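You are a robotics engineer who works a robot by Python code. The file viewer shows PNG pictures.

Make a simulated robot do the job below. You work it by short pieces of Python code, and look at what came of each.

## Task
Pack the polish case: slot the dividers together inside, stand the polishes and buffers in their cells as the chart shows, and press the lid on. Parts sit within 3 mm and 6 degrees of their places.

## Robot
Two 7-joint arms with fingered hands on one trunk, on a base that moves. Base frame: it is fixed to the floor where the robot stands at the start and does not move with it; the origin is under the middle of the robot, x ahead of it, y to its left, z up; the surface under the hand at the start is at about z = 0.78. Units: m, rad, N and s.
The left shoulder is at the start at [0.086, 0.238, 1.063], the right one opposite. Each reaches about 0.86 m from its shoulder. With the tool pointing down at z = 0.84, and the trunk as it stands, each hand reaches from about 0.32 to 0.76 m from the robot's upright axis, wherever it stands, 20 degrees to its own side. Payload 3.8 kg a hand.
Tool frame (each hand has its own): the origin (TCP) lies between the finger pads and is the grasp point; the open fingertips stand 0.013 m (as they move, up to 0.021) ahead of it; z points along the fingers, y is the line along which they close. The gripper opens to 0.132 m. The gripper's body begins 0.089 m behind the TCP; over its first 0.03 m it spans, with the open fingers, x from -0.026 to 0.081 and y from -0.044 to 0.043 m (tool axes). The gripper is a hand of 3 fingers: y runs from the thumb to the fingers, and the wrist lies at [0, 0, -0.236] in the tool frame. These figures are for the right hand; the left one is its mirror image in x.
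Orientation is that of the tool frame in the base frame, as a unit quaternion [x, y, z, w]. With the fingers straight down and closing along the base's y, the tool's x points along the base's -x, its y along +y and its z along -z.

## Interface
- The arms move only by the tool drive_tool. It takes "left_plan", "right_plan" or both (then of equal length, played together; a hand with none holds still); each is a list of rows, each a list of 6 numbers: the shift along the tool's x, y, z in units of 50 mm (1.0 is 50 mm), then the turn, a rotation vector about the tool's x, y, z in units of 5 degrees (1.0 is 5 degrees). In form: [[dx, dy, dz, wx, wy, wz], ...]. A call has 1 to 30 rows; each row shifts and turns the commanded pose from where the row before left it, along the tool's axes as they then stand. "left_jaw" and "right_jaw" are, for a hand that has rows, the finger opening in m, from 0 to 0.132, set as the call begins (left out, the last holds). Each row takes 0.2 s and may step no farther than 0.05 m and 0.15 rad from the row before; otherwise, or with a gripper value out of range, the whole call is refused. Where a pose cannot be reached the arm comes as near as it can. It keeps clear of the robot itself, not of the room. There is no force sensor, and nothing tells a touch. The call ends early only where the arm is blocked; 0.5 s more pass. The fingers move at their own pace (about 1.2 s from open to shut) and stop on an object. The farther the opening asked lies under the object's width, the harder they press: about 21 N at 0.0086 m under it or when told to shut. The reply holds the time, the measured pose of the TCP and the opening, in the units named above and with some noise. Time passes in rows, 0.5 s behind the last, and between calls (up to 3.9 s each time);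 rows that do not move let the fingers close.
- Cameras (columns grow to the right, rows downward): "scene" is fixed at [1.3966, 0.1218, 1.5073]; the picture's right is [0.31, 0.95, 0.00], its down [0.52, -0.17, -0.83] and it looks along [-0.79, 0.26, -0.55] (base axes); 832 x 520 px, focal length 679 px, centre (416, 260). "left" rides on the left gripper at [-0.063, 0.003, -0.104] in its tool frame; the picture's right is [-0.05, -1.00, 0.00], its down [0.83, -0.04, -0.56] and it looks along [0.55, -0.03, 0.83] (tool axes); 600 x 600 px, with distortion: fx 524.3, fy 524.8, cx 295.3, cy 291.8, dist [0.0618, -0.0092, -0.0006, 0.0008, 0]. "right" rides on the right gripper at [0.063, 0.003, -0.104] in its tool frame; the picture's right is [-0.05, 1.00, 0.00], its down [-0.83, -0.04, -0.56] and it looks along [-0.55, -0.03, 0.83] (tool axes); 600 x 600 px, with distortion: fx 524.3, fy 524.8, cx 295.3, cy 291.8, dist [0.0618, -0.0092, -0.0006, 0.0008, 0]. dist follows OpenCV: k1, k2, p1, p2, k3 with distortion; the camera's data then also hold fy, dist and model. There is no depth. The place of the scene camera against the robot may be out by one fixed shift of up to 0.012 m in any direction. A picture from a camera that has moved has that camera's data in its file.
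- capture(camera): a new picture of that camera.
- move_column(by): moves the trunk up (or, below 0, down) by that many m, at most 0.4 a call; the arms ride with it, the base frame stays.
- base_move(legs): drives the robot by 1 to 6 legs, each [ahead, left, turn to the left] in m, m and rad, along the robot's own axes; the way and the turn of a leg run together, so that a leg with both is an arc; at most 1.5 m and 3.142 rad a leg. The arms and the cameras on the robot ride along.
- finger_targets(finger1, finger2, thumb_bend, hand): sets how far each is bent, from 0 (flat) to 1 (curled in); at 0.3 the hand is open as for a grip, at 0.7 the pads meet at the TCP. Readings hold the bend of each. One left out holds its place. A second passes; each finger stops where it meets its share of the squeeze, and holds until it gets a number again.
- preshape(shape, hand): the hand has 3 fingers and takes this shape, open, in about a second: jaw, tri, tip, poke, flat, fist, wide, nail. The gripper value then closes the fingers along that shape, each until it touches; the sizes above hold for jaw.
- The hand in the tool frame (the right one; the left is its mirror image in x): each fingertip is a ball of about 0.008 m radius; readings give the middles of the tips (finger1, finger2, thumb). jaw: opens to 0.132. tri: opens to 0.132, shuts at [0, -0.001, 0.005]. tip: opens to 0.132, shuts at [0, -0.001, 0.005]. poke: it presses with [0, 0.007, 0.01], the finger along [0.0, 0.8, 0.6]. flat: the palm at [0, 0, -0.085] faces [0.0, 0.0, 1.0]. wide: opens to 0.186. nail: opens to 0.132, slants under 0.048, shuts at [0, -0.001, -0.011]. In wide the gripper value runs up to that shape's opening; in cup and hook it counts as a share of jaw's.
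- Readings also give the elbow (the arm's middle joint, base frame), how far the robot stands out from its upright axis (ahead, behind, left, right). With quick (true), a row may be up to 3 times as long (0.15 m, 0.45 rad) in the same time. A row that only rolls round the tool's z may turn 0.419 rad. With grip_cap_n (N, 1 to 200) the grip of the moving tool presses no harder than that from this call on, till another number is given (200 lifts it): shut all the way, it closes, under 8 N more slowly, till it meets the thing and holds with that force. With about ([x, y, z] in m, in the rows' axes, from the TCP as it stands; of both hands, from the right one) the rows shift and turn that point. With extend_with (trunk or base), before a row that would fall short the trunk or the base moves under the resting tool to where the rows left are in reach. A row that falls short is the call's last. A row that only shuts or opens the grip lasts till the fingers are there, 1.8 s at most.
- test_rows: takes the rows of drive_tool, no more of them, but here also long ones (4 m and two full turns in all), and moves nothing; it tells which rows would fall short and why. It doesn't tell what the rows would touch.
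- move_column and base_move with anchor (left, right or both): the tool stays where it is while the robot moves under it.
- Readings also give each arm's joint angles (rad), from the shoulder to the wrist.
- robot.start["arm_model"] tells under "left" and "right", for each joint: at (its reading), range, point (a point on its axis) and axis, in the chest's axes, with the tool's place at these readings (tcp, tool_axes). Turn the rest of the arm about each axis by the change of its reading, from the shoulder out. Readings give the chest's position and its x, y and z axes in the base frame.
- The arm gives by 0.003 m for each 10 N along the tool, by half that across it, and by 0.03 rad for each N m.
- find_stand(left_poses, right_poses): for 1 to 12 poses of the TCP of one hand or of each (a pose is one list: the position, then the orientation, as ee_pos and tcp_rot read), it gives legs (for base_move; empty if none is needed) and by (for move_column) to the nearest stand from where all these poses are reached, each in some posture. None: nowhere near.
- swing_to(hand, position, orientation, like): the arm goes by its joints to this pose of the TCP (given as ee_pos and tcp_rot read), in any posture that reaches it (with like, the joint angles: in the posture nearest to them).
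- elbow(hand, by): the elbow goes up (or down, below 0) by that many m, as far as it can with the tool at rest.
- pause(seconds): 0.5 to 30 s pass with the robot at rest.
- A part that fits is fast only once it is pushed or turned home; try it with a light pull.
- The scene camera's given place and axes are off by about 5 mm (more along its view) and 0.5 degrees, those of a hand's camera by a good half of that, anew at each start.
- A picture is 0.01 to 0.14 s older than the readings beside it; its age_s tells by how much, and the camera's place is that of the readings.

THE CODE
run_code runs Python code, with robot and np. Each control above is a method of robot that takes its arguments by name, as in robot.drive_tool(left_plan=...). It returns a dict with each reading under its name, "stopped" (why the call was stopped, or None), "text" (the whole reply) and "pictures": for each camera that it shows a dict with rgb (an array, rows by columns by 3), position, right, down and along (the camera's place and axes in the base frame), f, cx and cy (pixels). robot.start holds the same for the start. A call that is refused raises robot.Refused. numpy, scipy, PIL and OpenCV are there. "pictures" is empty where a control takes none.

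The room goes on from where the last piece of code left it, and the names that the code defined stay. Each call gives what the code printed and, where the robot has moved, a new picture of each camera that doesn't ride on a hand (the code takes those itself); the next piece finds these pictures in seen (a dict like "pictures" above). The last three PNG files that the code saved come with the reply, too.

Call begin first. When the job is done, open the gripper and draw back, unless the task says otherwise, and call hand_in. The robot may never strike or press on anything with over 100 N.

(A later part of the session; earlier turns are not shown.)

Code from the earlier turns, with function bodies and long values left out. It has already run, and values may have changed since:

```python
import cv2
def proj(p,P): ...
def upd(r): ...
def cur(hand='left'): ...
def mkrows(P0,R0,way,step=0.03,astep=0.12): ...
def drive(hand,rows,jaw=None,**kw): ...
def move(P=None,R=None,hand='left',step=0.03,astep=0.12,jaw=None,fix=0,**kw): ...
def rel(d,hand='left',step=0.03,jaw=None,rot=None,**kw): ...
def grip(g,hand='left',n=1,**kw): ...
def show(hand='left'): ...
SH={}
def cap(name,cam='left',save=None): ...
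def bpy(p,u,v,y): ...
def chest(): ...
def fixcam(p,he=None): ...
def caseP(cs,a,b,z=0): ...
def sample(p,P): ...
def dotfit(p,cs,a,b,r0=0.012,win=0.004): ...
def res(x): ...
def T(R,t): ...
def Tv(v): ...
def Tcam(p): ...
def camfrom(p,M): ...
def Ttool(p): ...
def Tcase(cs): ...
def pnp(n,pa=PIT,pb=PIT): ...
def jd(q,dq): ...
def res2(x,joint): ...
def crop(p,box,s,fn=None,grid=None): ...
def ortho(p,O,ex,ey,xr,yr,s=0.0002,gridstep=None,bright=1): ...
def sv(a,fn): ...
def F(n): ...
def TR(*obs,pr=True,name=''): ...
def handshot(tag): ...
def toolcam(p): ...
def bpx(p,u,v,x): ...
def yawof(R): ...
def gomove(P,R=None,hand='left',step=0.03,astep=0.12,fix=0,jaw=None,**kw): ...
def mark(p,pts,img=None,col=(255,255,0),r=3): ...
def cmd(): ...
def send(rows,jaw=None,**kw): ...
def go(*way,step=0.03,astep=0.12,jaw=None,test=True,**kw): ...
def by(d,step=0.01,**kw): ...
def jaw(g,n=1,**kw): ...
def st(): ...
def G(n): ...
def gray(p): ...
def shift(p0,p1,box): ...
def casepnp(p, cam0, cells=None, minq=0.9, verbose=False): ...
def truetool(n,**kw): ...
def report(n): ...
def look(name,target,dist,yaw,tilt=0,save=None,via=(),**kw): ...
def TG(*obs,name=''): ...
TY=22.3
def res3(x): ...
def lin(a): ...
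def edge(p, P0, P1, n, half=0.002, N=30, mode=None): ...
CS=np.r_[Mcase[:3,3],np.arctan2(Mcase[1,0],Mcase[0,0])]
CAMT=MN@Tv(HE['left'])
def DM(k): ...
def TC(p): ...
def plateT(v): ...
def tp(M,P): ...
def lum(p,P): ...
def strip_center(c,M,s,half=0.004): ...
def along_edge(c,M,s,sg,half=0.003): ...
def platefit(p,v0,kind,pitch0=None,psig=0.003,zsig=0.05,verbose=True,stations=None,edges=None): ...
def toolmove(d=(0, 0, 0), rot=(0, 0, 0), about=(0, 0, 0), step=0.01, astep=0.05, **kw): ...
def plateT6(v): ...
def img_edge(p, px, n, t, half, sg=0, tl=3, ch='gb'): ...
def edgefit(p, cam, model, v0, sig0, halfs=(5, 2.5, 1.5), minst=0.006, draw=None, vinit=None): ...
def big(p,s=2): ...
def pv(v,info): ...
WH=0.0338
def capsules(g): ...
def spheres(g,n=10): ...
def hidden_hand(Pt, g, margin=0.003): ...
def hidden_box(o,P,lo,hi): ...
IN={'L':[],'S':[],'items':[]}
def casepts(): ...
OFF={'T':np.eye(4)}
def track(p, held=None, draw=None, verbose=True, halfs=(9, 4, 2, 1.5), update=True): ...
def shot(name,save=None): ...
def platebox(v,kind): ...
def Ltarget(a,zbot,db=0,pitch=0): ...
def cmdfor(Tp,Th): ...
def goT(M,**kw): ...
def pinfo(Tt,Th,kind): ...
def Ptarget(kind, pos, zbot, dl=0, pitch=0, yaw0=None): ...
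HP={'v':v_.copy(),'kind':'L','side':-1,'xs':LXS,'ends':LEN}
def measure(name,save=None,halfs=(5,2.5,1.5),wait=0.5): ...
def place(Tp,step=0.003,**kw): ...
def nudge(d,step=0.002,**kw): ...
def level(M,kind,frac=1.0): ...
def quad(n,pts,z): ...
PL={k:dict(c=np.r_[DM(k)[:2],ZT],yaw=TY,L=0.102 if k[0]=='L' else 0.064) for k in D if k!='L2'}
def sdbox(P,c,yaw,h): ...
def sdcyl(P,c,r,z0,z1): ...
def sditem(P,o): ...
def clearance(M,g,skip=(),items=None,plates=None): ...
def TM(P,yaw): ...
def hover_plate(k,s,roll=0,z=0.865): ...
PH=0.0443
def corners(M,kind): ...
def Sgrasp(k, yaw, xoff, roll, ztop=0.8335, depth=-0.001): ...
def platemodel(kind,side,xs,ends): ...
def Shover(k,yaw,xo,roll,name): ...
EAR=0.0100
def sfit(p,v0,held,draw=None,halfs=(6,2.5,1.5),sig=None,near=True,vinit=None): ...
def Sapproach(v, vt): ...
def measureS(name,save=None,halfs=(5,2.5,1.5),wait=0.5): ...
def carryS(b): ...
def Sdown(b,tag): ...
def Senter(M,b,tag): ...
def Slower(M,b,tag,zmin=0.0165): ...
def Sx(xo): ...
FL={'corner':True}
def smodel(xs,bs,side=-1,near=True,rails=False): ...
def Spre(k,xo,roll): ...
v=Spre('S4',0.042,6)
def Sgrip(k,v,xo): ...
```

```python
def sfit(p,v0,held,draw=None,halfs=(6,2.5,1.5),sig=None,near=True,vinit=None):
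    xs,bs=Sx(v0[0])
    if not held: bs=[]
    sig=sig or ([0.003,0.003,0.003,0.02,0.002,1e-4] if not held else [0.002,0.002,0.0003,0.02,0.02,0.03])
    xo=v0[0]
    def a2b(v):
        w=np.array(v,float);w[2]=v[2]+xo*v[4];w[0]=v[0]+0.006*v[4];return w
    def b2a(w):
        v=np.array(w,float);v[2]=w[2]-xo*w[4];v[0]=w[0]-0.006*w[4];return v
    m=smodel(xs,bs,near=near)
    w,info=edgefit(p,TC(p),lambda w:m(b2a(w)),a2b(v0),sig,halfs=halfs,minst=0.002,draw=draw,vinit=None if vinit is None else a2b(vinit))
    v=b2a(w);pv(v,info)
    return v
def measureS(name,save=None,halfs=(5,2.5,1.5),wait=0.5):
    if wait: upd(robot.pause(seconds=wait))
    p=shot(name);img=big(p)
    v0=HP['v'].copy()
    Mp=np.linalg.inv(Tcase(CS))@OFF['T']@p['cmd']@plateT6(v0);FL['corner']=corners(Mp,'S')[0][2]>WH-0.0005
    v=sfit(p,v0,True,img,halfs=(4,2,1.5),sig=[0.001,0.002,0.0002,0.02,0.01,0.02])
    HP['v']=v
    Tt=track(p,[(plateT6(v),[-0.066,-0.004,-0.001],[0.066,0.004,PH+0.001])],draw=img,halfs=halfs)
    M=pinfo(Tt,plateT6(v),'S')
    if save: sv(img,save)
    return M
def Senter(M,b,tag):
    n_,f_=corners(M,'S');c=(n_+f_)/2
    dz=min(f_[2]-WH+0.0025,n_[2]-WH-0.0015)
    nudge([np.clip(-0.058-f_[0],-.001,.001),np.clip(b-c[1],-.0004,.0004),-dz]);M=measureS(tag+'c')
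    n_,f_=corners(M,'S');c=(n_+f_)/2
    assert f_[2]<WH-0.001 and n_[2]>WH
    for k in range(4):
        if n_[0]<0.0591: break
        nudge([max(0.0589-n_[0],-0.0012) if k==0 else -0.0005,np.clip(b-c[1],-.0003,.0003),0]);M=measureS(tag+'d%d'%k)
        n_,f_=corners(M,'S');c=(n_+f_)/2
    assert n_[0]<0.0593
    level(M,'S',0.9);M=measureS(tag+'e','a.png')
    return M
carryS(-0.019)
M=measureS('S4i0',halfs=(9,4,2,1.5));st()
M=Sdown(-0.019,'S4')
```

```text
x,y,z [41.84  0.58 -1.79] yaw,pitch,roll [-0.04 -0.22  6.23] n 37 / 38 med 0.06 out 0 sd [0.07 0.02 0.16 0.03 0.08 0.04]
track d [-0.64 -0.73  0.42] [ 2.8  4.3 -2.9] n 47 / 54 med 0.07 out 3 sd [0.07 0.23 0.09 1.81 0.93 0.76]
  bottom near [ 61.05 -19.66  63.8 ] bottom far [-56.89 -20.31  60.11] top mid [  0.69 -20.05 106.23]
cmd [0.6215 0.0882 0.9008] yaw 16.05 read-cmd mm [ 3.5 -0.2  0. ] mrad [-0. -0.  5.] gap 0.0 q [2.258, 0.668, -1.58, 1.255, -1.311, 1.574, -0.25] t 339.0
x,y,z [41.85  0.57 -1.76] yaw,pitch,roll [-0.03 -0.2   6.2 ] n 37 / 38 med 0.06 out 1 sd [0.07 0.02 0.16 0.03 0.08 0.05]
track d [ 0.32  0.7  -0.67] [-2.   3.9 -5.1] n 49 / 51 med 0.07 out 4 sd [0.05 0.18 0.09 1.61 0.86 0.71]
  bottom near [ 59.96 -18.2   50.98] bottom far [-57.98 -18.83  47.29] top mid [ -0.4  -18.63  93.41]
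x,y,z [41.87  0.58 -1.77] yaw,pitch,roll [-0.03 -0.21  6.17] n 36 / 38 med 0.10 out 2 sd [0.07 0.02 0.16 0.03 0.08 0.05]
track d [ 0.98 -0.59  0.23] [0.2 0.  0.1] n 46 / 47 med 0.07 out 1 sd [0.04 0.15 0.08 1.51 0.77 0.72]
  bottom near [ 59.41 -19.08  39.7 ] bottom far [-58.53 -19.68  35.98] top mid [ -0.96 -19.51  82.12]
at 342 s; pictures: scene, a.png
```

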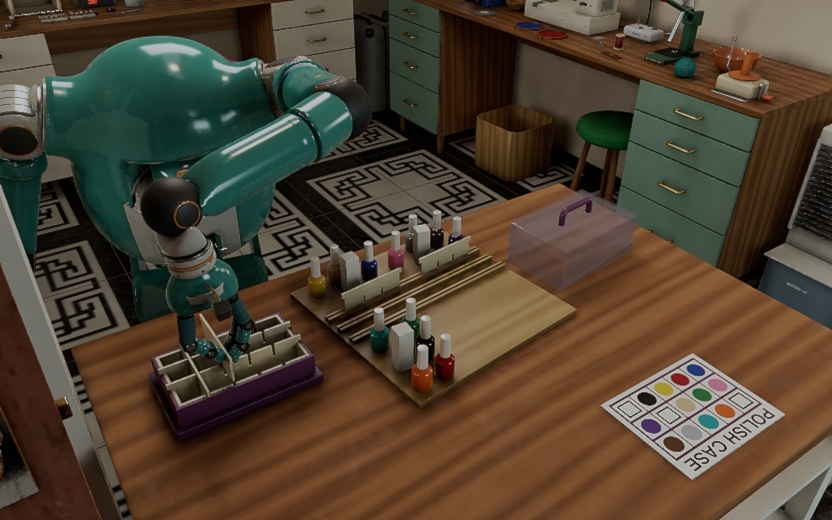

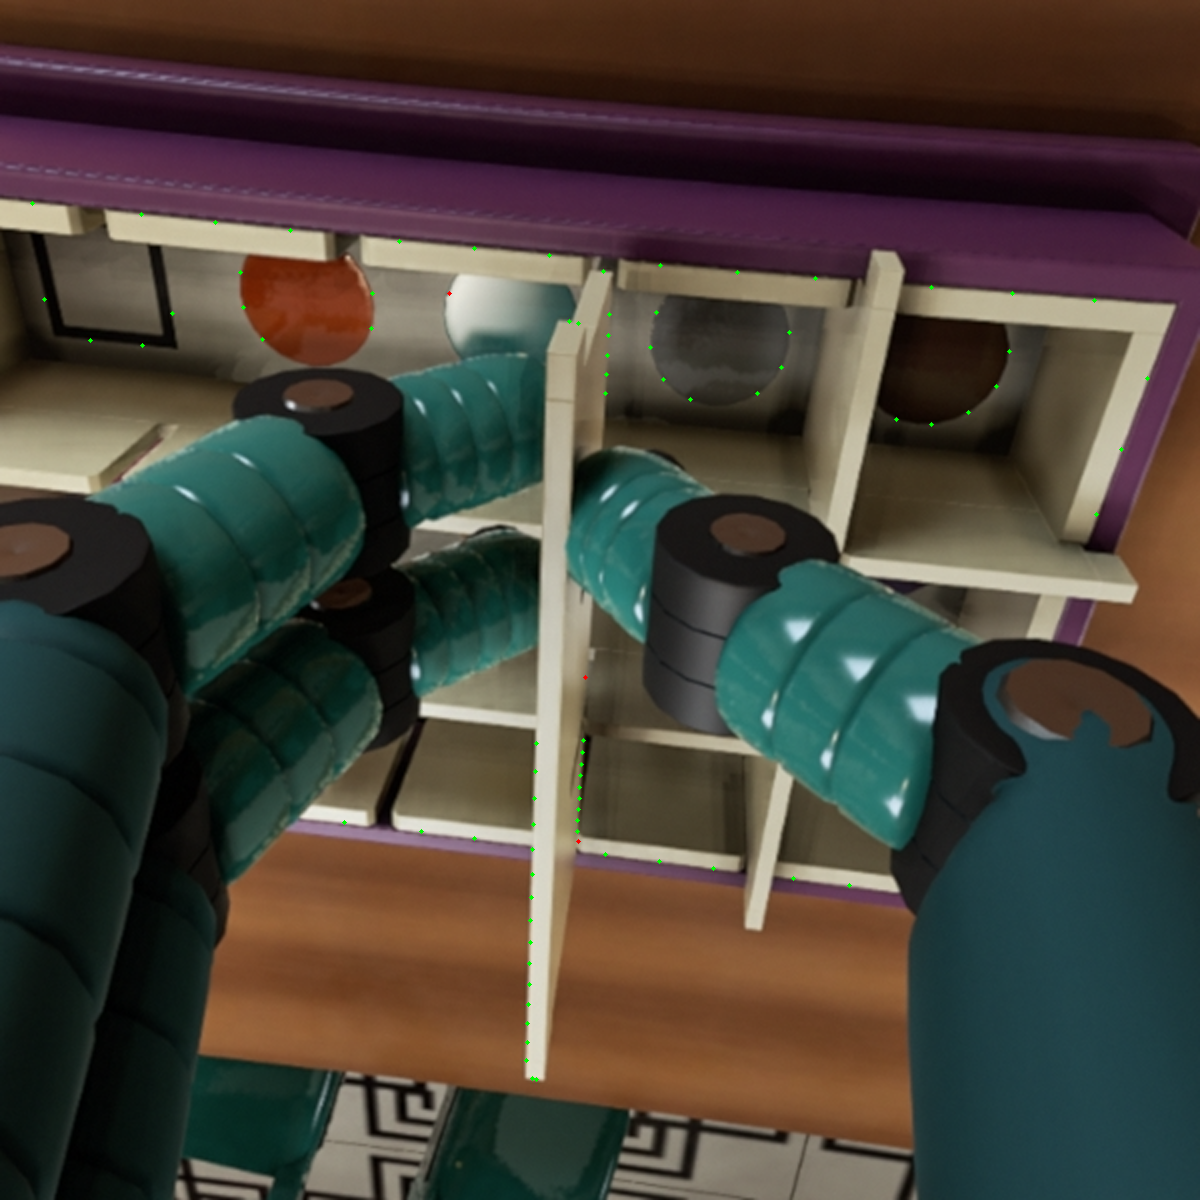

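```python
M=Senter(M,-0.019,'S4')
n_,f_=corners(M,'S')
if n_[2]<WH-0.0005: M,ok=Slower(M,-0.019,'S4',zmin=0.009)
```

```text
x,y,z [41.81  0.54 -1.8 ] yaw,pitch,roll [-0.03 -0.18  6.22] n 34 / 38 med 0.06 out 2 sd [0.07 0.02 0.17 0.03 0.08 0.05]
track d [-0.11  0.45 -0.14] [ 0.8 -0.5 -0.5] n 45 / 46 med 0.09 out 1 sd [0.04 0.15 0.08 1.46 0.77 0.71]
  bottom near [ 60.07 -18.36  35.48] bottom far [-57.87 -19.03  31.78] top mid [ -0.29 -18.75  77.91]
x,y,z [41.79  0.18 -2.12] yaw,pitch,roll [-0.3   0.31  5.92] n 33 / 38 med 0.09 out 1 sd [0.07 0.02 0.17 0.03 0.09 0.05]
track d [-0.22  0.05  0.33] [-0.7  0.5  0.3] n 47 / 47 med 0.09 out 1 sd [0.04 0.14 0.07 1.42 0.73 0.69]
  bottom near [ 58.78 -18.38  34.98] bottom far [-59.18 -19.69  32.27] top mid [ -1.21 -19.35  77.91]
x,y,z [41.77  0.04 -2.13] yaw,pitch,roll [-0.44  0.32  5.91] n 32 / 38 med 0.10 out 0 sd [0.1  0.02 0.2  0.03 0.1  0.05]
track d [-0.28  0.22 -0.4 ] [-1.5 -3.6 -0.2] n 44 / 44 med 0.06 out 0 sd [0.04 0.14 0.08 1.46 0.75 0.71]
  bottom near [ 59.26 -18.11  33.03] bottom far [-58.73 -19.7   32.33] top mid [  0.01 -19.28  76.97]
x,y,z [41.76  0.38 -2.23] yaw,pitch,roll [-0.05  0.42  5.76] n 31 / 38 med 0.10 out 0 sd [0.1  0.02 0.2  0.03 0.1  0.05]
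track d [ 0.24 -0.43  0.04] [-0.1 -0.2  0.4] n 42 / 43 med 0.08 out 0 sd [0.03 0.14 0.08 1.47 0.78 0.75]
  bottom near [ 58.71 -18.49  28.92] bottom far [-59.29 -19.26  28.49] top mid [ -0.45 -19.37  73.  ]
x,y,z [41.75  0.41 -2.28] yaw,pitch,roll [-0.04  0.46  5.93] n 30 / 38 med 0.09 out 2 sd [0.1  0.02 0.2  0.03 0.1  0.06]
track d [0.27 0.09 0.33] [-0.3 -0.6  0.4] n 40 / 43 med 0.07 out 0 sd [0.03 0.13 0.09 1.43 0.79 0.77]
  bottom near [ 58.75 -18.5   24.62] bottom far [-59.25 -19.2   24.22] top mid [ -0.4  -19.22  68.72]
x,y,z [41.69  0.48 -2.52] yaw,pitch,roll [0.14 0.73 5.73] n 34 / 38 med 0.17 out 1 sd [0.09 0.02 0.2  0.03 0.1  0.05]
track d [ 0.03 -0.17 -0.43] [0.  0.7 0.2] n 35 / 36 med 0.07 out 0 sd [0.03 0.13 0.1  1.48 0.83 0.82]
  bottom near [ 58.79 -18.73  20.98] bottom far [-59.21 -19.11  21.25] top mid [ -0.1  -19.46  65.41]
x,y,z [41.69  0.42 -2.55] yaw,pitch,roll [0.05 0.73 5.61] n 33 / 38 med 0.09 out 3 sd [0.09 0.02 0.2  0.03 0.1  0.05]
track d [ 0.19  0.14 -0.2 ] [ 0.  -0.3 -0.1] n 36 / 36 med 0.07 out 0 sd [0.03 0.12 0.09 1.41 0.77 0.81]
  bottom near [ 58.81 -18.46  17.22] bottom far [-59.19 -19.03  17.45] top mid [ -0.1  -19.36  61.63]
x,y,z [41.73  0.51 -2.69] yaw,pitch,roll [0.21 0.87 5.94] n 29 / 38 med 0.14 out 1 sd [0.09 0.02 0.2  0.04 0.1  0.06]
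track d [-0.04  0.13 -0.34] [ 0.1  0.6 -0. ] n 33 / 34 med 0.06 out 0 sd [0.04 0.11 0.11 1.36 0.86 0.8 ]
  bottom near [ 58.83 -18.81  13.56] bottom far [-59.17 -19.1   14.17] top mid [  0.06 -19.32  58.16]
x,y,z [41.71  0.55 -2.65] yaw,pitch,roll [0.34 0.78 5.34] n 29 / 38 med 0.18 out 4 sd [0.09 0.03 0.2  0.04 0.1  0.08]
track d [ 0.21 -0.38  0.28] [-0.4 -0.1 -0.1] n 31 / 32 med 0.09 out 0 sd [0.04 0.11 0.11 1.32 0.85 0.79]
  bottom near [ 58.82 -18.75   9.29] bottom far [-59.17 -18.75   9.72] top mid [ -0.01 -19.6   53.8 ]
at 354 s; pictures: scene, a.png
```

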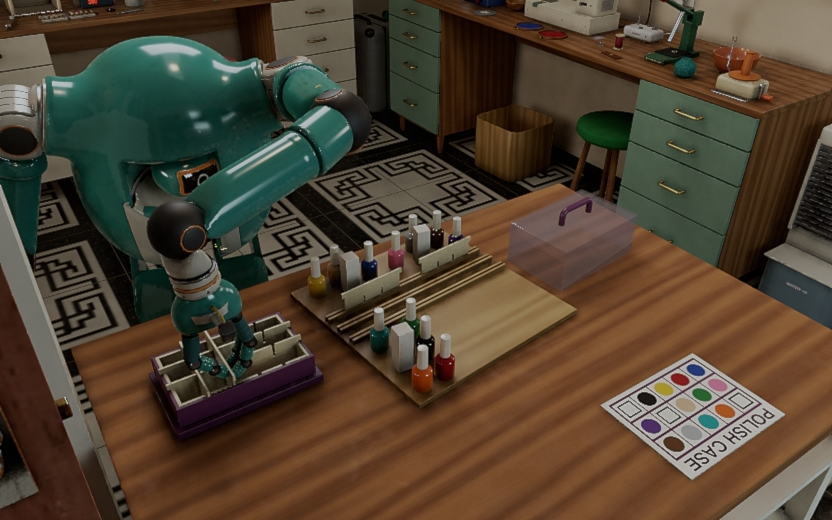

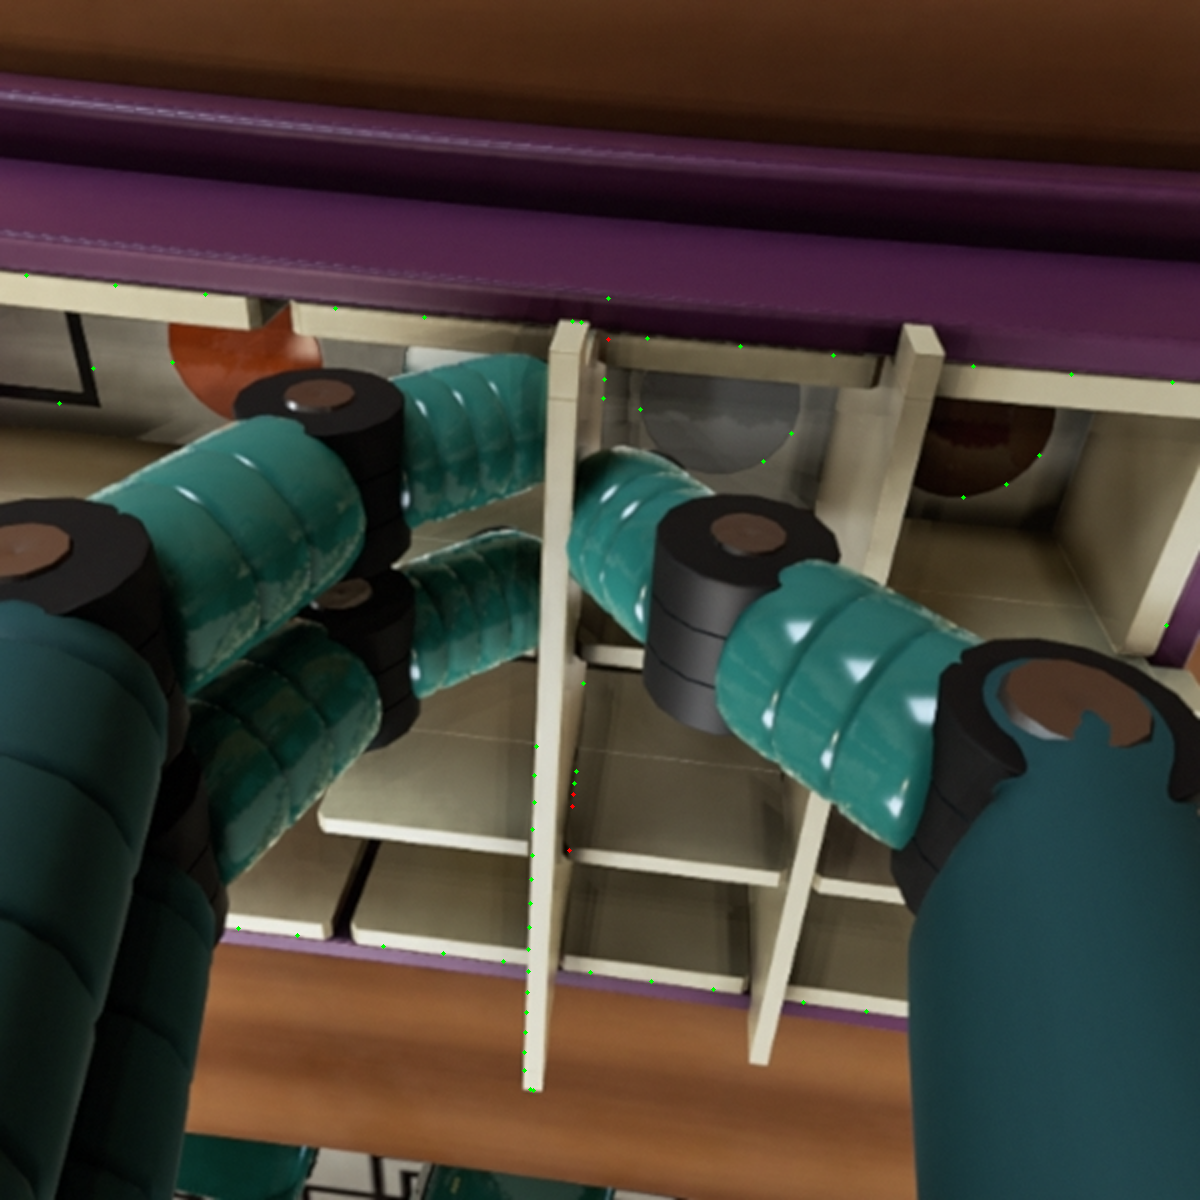

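```python
def Srelease(b,tag):
    jaw(0.009,n=3)
    p=shot(tag+'r0');img=big(p)
    Tt=track(p,[(plateT6(HP['v']),[-0.07,-0.006,-0.001],[0.07,0.006,0.07])],draw=img)
    for P in proj(camfrom(p,Tt@CAMT),[[0.064,b,PH],[-0.064,b,PH]]): cv2.circle(img,(int(P[0]*2+.5),int(P[1]*2+.5)),3,(255,0,255),1)
    sv(img[:,300:900],'c.png');IN['S'].append(b)
    by([0,0,0.05],step=0.02)
Srelease(-0.019,'S4')
v=Spre('S1',0.040,7)
```

```text
track d [-0.2  -0.09 -0.05] [ 0.3 -0.5 -0.5] n 30 / 31 med 0.08 out 0 sd [0.04 0.1  0.11 1.21 0.84 0.77]
x,y,z [42.97 -4.83 38.54] yaw,pitch,roll [ 0.25 -0.02  7.  ] n 19 / 19 med 0.06 out 0 sd [0.11 0.03 0.3  0.06 0.11 0.01]
Traceback (most recent call last):
  File "code73", line 10, in <module>
    v=Spre('S1',0.040,7)
  File "code69", line 23, in Spre
    assert np.linalg.norm(v[:3]-v0[:3])<0.004
           ^^^^^^^^^^^^^^^^^^^^^^^^^^^^^^^^^^
AssertionError
at 362 s; pictures: scene, c.png
```

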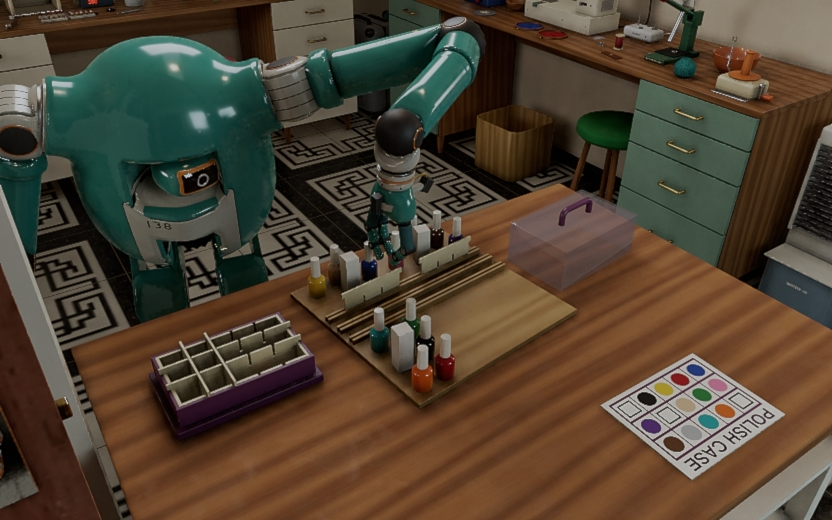

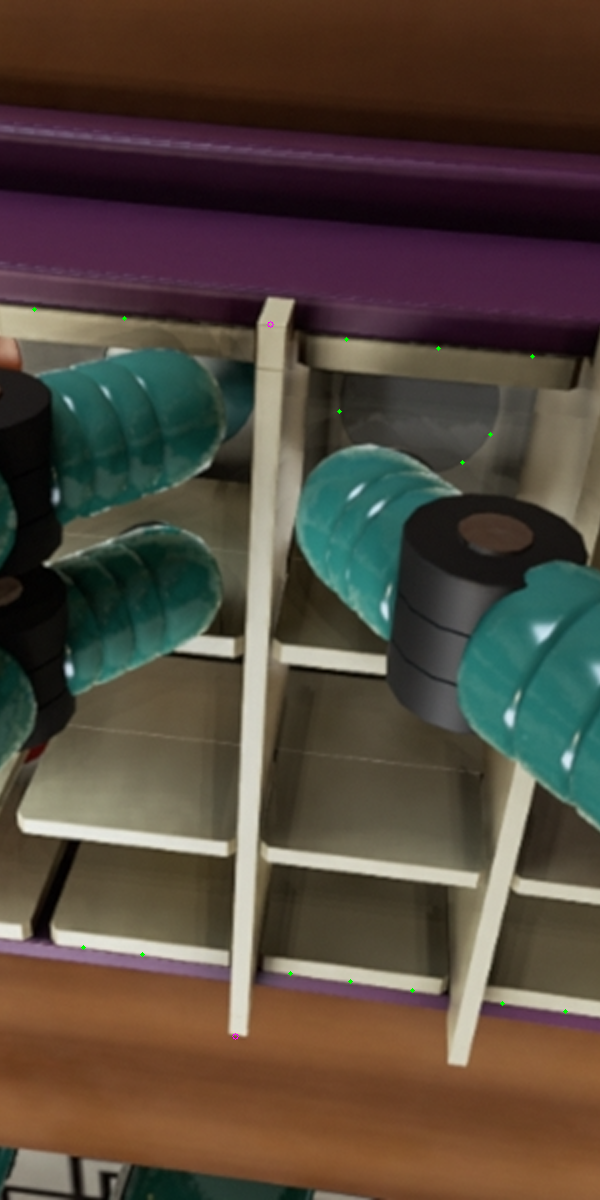

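```python
p=SH['S1h'];Mp=np.linalg.inv(p['cmd'])@TM(np.r_[PL['S1']['c'][:2],0.8335],90+TY);v0=np.r_[Mp[:3,3],0,0,np.radians(7)];print(v0)
img=big(p);v=sfit(p,v0,False,img,halfs=(8,3,1.5));sv(img,'a.png')
```

```text
[ 0.04   -0.0043  0.0337  0.      0.      0.1222]
x,y,z [42.97 -4.83 38.54] yaw,pitch,roll [ 0.25 -0.02  7.  ] n 19 / 19 med 0.06 out 0 sd [0.11 0.03 0.3  0.06 0.11 0.01]
at 362 s; pictures: a.png
```

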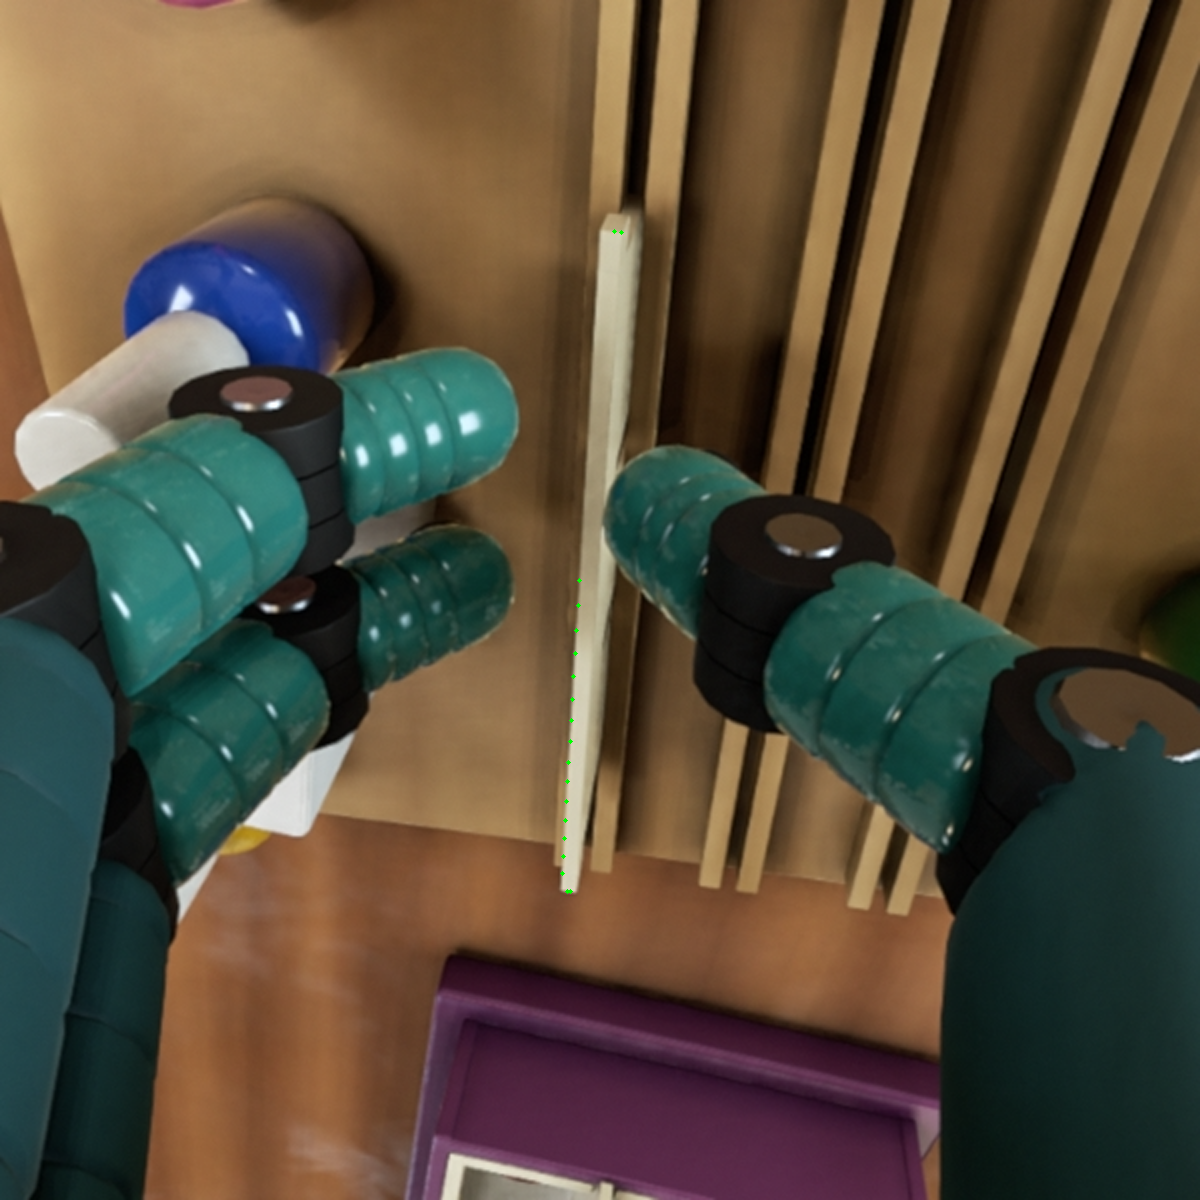

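```python
def smodel(xs,bs,side=-1,near=True,rails=False):
    def model(v):
        M=plateT6(v);ex,ey,ez=M[:3,:3].T;E=[]
        for s in xs: E.append((tp(M,[s,-side*0.0015,0]),ex,-side*ey,0,0.25))
        for s in bs: E.append((tp(M,[s,side*0.0015,PH]),ex,side*ey,0,0.3))
        if near:
            for y in (-0.0005,0.0005): E.append((tp(M,[-0.064,y,EAR]),ey,ex,0,0.3,2))
            E.append((tp(M,[-0.064,0,0]),ey,ex,0,0.4 if v[0]>0.03 else 0,3))
            if bs: E.append((tp(M,[-0.059,side*0.0002,PH]),ey,ex,0,0.3 if FL['corner'] and abs(v[5])>0.085 else 0,2))
        for y in (-0.0003,0.0003): E.append((tp(M,[0.064,y,0]),ey,ex,0,0.3,1))
        return E
    return model
v=sfit(p,v0,False,halfs=(4,2.5,1.5))
assert np.linalg.norm(v[:3]-v0[:3])<0.003
r6=np.radians(7)
vt=np.array([0.040,-np.sin(r6)*0.016,-0.001+np.cos(r6)*0.016,v[3],v[4],v[5]])
goT(Sapproach(v,vt),step=0.01,test=False);upd(robot.pause(seconds=0.5))
p=shot('S1h2');img=big(p);v=sfit(p,vt,False,img,halfs=(4,2.5,1.5));sv(img,'a.png')
```

```text
x,y,z [39.92 -4.78 36.01] yaw,pitch,roll [0.25 0.02 7.  ] n 20 / 20 med 0.05 out 1 sd [0.11 0.03 0.29 0.06 0.11 0.01]
x,y,z [39.66 -2.01 15.32] yaw,pitch,roll [0.25 0.02 7.  ] n 19 / 20 med 0.05 out 0 sd [0.11 0.03 0.28 0.06 0.11 0.01]
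at 364 s; pictures: scene, a.png
```

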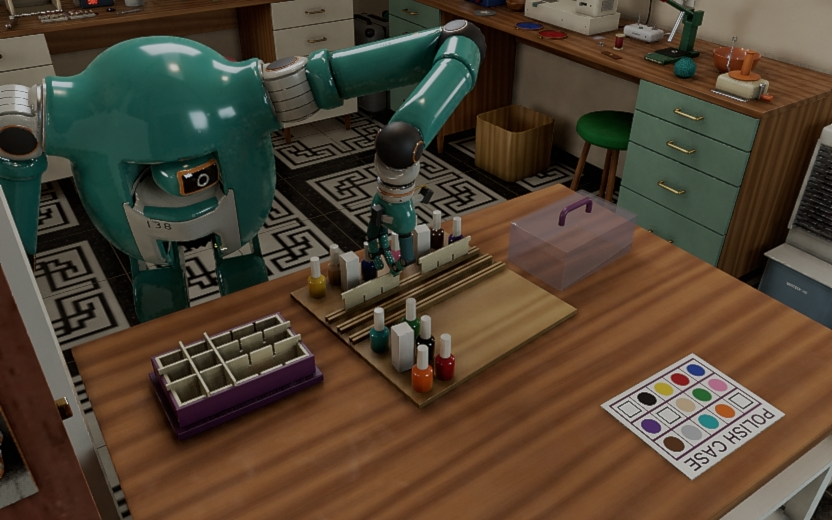

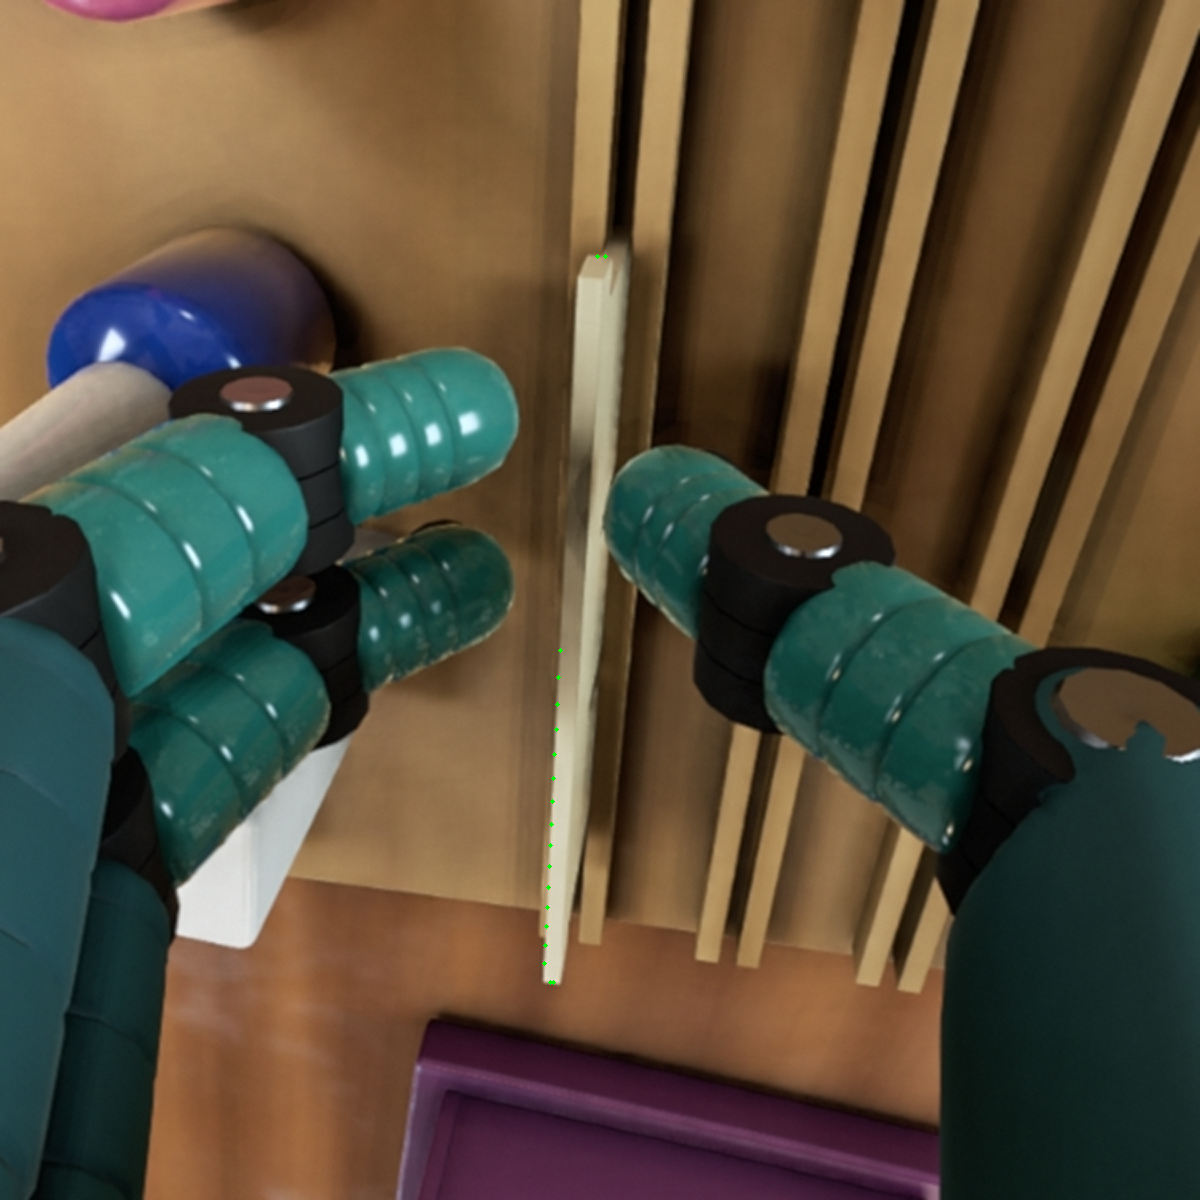

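```python
v2=Sgrip('S1',v,0.040)
```

```text
x,y,z [40.14  1.32 -0.7 ] yaw,pitch,roll [0.33 0.02 7.  ] n 19 / 20 med 0.10 out 0 sd [0.12 0.03 0.28 0.05 0.11 0.01]
cmd [0.4395 0.3812 0.8296] yaw 112.30 read-cmd mm [-0.9 -1.1  3.9] mrad [3. 8. 4.] gap 0.0001 q [2.166, 1.758, -1.833, 2.143, -1.321, 1.312, 1.143] t 366.5
x,y,z [40.77  0.61 -0.36] yaw,pitch,roll [-0.13  0.01  7.  ] n 19 / 20 med 0.05 out 0 sd [0.12 0.03 0.28 0.05 0.11 0.06]
OFF [ 0.0003 -0.0015  0.0048] [0.0025 0.0082 0.0041] rn about the tool's z of: [4.014, -1.745]
trunk travel left (down, up): [-0.367, 0.115]
robot x, y, heading: [0.0487, 0.0436, 0.003]
stands out: [0.477, 0.28, 0.604, 0.529]
chest position: [0.0909, 0.0421, 1.0652]
chest axes: [[0.8857, 0.0022, -0.4642], [-0.0025, 1.0, 0.0], [0.4642, 0.0012, 0.8857]]
x,y,z [40.64  0.33 -0.29] yaw,pitch,roll [-0.54  0.28  6.07] n 39 / 40 med 0.08 out 1 sd [0.1  0.02 0.27 0.03 0.12 0.05]
at 369 s; pictures: scene, b.png, a.png
```

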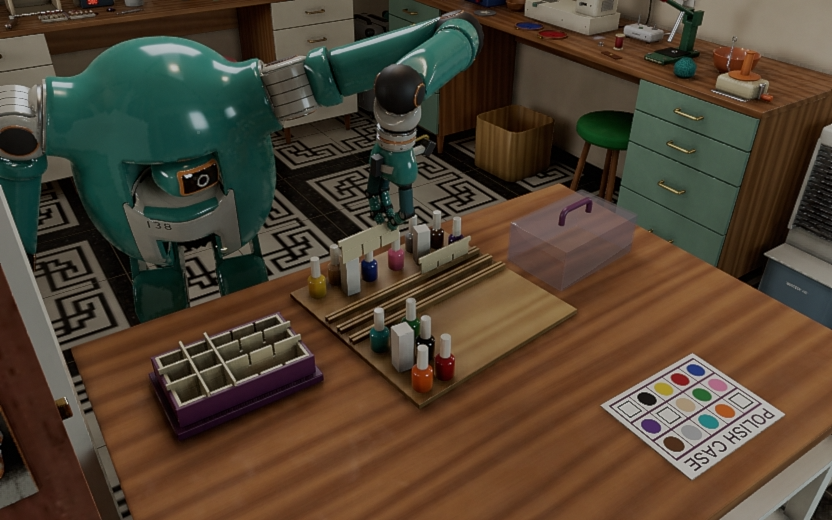

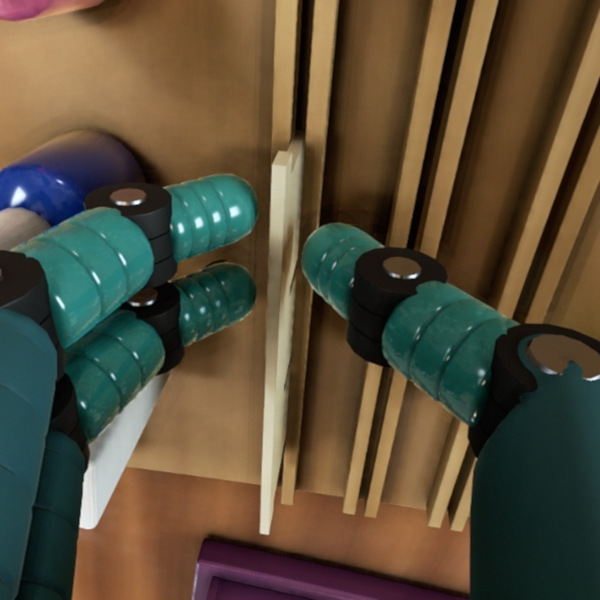

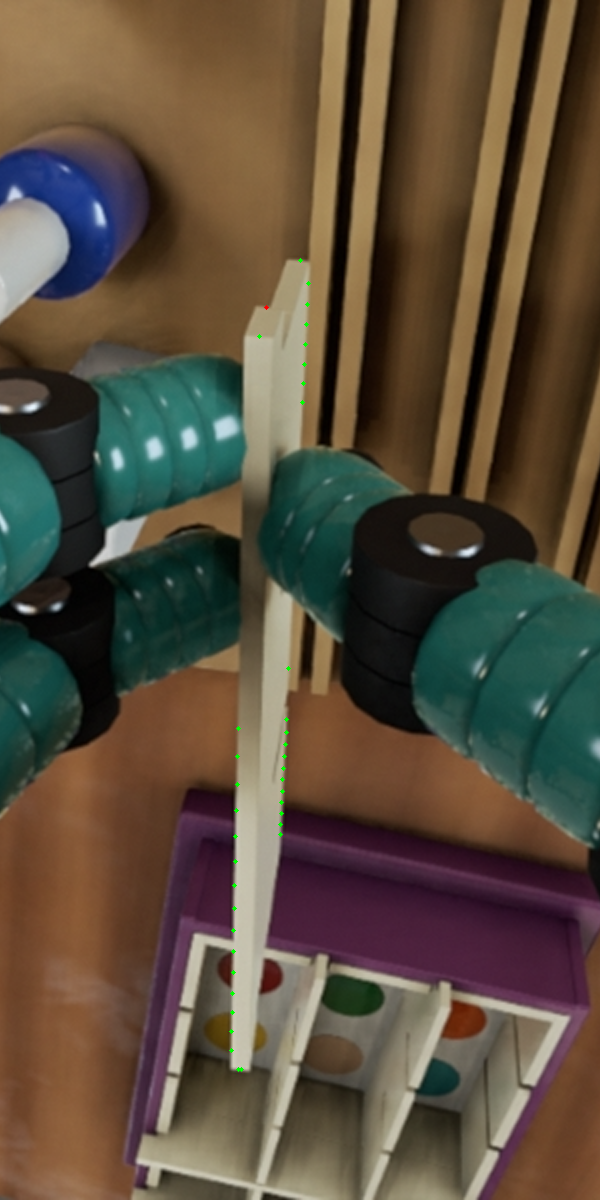

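```python
carryS(0.019)
M=measureS('S1i0',halfs=(9,4,2,1.5));st()
M=Sdown(0.019,'S1')
M=Senter(M,0.019,'S1')
n_,f_=corners(M,'S')
if n_[2]<WH-0.0005: M,ok=Slower(M,0.019,'S1',zmin=0.009)
```

```text
x,y,z [40.67  0.02 -0.44] yaw,pitch,roll [-0.87  0.42  6.  ] n 39 / 40 med 0.07 out 0 sd [0.07 0.02 0.16 0.03 0.08 0.04]
track d [ 0.25  1.16 -0.42] [0.3 1.2 3.1] n 42 / 45 med 0.07 out 2 sd [0.07 0.2  0.12 1.61 0.97 0.76]
  bottom near [60.03 20.12 64.86] bottom far [-57.91  19.77  61.14] top mid [ -0.33  19.9  107.27]
cmd [0.6108 0.1253 0.902 ] yaw 14.95 read-cmd mm [ 0.2 -0.3  1.8] mrad [1. 5. 5.] gap 0.0001 q [2.246, 0.805, -1.566, 1.422, -1.333, 1.564, -0.236] t 375.9
x,y,z [40.58  0.   -0.48] yaw,pitch,roll [-0.85  0.47  5.95] n 37 / 40 med 0.10 out 2 sd [0.07 0.02 0.16 0.03 0.08 0.05]
track d [-0.16 -0.59  0.29] [-1.   3.2 -2.6] n 40 / 42 med 0.08 out 2 sd [0.05 0.19 0.11 1.81 0.93 0.88]
  bottom near [60.55 18.55 49.96] bottom far [-57.39  18.23  46.27] top mid [ 0.2  18.31 92.39]
x,y,z [40.62  0.   -0.48] yaw,pitch,roll [-0.85  0.43  5.95] n 36 / 40 med 0.10 out 0 sd [0.07 0.02 0.16 0.03 0.08 0.05]
track d [-0.02 -0.62 -0.17] [-0.1  0.   0.2] n 39 / 41 med 0.08 out 2 sd [0.05 0.19 0.11 1.82 0.93 0.88]
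  bottom near [60.54 18.51 50.1 ] bottom far [-57.4   18.23  46.34] top mid [ 0.16 18.29 92.5 ]
x,y,z [40.57  0.   -0.47] yaw,pitch,roll [-0.85  0.45  5.97] n 39 / 40 med 0.08 out 2 sd [0.07 0.02 0.16 0.03 0.08 0.05]
track d [0.29 0.86 0.12] [ 0.6 -0.3 -0.7] n 38 / 41 med 0.08 out 2 sd [0.05 0.19 0.11 1.81 0.95 0.88]
  bottom near [60.3  20.   50.04] bottom far [-57.64  19.62  46.28] top mid [-0.08 19.76 92.44]
x,y,z [40.55  0.01 -0.49] yaw,pitch,roll [-0.84  0.48  5.95] n 37 / 40 med 0.08 out 1 sd [0.07 0.02 0.16 0.03 0.08 0.05]
track d [-0.35 -0.71  0.08] [-0.7  0.6  0.5] n 39 / 41 med 0.07 out 2 sd [0.05 0.19 0.11 1.81 0.93 0.88]
  bottom near [60.62 18.53 49.87] bottom far [-57.32  18.21  46.24] top mid [ 0.29 18.28 92.34]
x,y,z [40.63 -0.02 -0.47] yaw,pitch,roll [-0.88  0.45  5.96] n 38 / 40 med 0.09 out 1 sd [0.07 0.02 0.16 0.03 0.08 0.05]
track d [ 0.22  0.58 -0.83] [-0.9 -0.   0.4] n 39 / 40 med 0.07 out 2 sd [0.04 0.17 0.1  1.73 0.85 0.85]
  bottom near [60.08 19.52 40.82] bottom far [-57.86  19.19  37.12] top mid [-0.27 19.23 83.25]
x,y,z [40.67 -0.03 -0.48] yaw,pitch,roll [-0.89  0.43  5.94] n 37 / 40 med 0.12 out 1 sd [0.07 0.02 0.16 0.03 0.08 0.05]
track d [-0.5   0.34  0.83] [ 1.6 -0.2 -0.7] n 37 / 37 med 0.08 out 2 sd [0.04 0.17 0.09 1.84 0.82 0.87]
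  bottom near [60.43 19.56 34.57] bottom far [-57.5   19.13  30.8 ] top mid [ 0.05 19.28 76.96]
x,y,z [40.62 -0.04 -0.48] yaw,pitch,roll [-0.87  0.47  5.94] n 37 / 40 med 0.12 out 2 sd [0.07 0.02 0.16 0.03 0.08 0.05]
track d [ 0.18 -0.05  0.  ] [-0.5  0.3  0.1] n 37 / 37 med 0.10 out 1 sd [0.04 0.16 0.09 1.76 0.82 0.83]
  bottom near [59.06 19.2  34.51] bottom far [-58.88  18.81  30.86] top mid [-1.28 18.91 76.96]
x,y,z [40.69 -0.05 -0.43] yaw,pitch,roll [-0.88  0.45  5.9 ] n 34 / 40 med 0.11 out 3 sd [0.1  0.02 0.19 0.03 0.09 0.05]
track d [ 0.46 -0.49  0.14] [ 2.4 -2.   6. ] n 35 / 35 med 0.05 out 0 sd [0.04 0.16 0.09 1.8  0.79 0.83]
  bottom near [58.65 18.57 31.02] bottom far [-59.34  18.88  30.46] top mid [-0.55 18.71 75.04]
x,y,z [40.66 -0.1  -0.74] yaw,pitch,roll [-0.95  0.9   5.73] n 36 / 40 med 0.15 out 1 sd [0.1  0.02 0.19 0.03 0.09 0.05]
track d [ 0.17  0.23 -0.56] [ 0.6  0.  -0.2] n 36 / 36 med 0.06 out 0 sd [0.03 0.14 0.08 1.58 0.75 0.8 ]
  bottom near [58.54 19.17 27.45] bottom far [-59.46  19.22  27.79] top mid [-0.33 19.07 71.92]
x,y,z [40.66 -0.1  -0.88] yaw,pitch,roll [-0.86  1.1   5.67] n 32 / 40 med 0.20 out 3 sd [0.1  0.02 0.19 0.04 0.09 0.06]
track d [ 0.27 -0.36 -0.16] [-0.5  0.2  0.5] n 36 / 36 med 0.08 out 0 sd [0.03 0.13 0.08 1.51 0.72 0.79]
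  bottom near [58.51 18.6  23.48] bottom far [-59.48  18.85  24.28] top mid [-0.19 18.53 68.18]
x,y,z [40.67 -0.07 -1.13] yaw,pitch,roll [-0.89  1.46  6.02] n 35 / 40 med 0.14 out 3 sd [0.09 0.03 0.2  0.03 0.46 0.06]
track d [-0.21  0.76 -0.35] [ 0.7  0.9 -0.5] n 36 / 36 med 0.08 out 0 sd [0.03 0.12 0.08 1.48 0.69 0.79]
  bottom near [58.79 19.41 19.77] bottom far [-59.19  19.46  21.42] top mid [ 0.42 19.55 64.89]
x,y,z [40.7  -0.1  -1.34] yaw,pitch,roll [-0.85  1.76  5.78] n 35 / 40 med 0.16 out 3 sd [0.09 0.02 0.19 0.04 0.1  0.06]
track d [ 0.27 -0.47  0.01] [-0.9 -0.7  0.4] n 32 / 33 med 0.09 out 0 sd [0.03 0.12 0.11 1.47 0.89 0.82]
  bottom near [58.33 18.7  15.62] bottom far [-59.65  18.83  17.81] top mid [ 0.16 18.65 61.01]
x,y,z [40.73 -0.04 -1.73] yaw,pitch,roll [-0.85  2.32  5.3 ] n 32 / 40 med 0.09 out 6 sd [0.09 0.02 0.2  0.04 0.1  0.06]
track d [ 0.25 -0.53  0.84] [0.2 1.6 0.5] n 29 / 30 med 0.06 out 0 sd [0.05 0.11 0.19 1.41 1.37 0.82]
  bottom near [58.   18.97 10.53] bottom far [-59.94  19.03  14.06] top mid [ 0.36 18.52 56.57]
x,y,z [41.   -0.22 -1.35] yaw,pitch,roll [-1.11  1.84  5.63] n 30 / 40 med 0.15 out 4 sd [0.09 0.03 0.2  0.04 0.1  0.07]
track d [ 0.58  0.52 -1.73] [0.2 0.1 0.2] n 27 / 27 med 0.06 out 0 sd [0.08 0.11 0.3  1.48 2.11 0.82]
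  bottom near [58.03 19.23  9.1 ] bottom far [-59.95  18.87  11.61] top mid [-0.02 18.84 54.65]
OFF [-0.0003 -0.0005  0.0051] [-0.0012  0.0064  0.0049]  about the tool's z of: [2.618, -3.316]
trunk travel left (down, up): [-0.367, 0.115]
robot x, y, heading: [0.0487, 0.0436, 0.003]
stands out: [0.653, 0.28, 0.373, 0.529]
chest position: [0.0918, 0.042, 1.0666]
chest axes: [[0.8867, 0.0023, -0.4624], [-0.0025, 1.0, 0.0001], [0.4624, 0.0011, 0.8867]]
x,y,z [41.11 -0.19 -1.06] yaw,pitch,roll [-1.18  1.51  5.54] n 30 / 40 med 0.07 out 4 sd [0.09 0.02 0.2  0.04 0.1  0.07]
track d [ 0.55  0.08 -1.22] [ 0.3 -1.4 -0.5] n 27 / 27 med 0.05 out 0 sd [0.08 0.11 0.29 1.47 2.04 0.82]
  bottom near [58.18 19.34  9.04] bottom far [-59.81  18.88  10.68] top mid [-0.2  18.85 54.16]
at 394 s; pictures: scene, a.png
```

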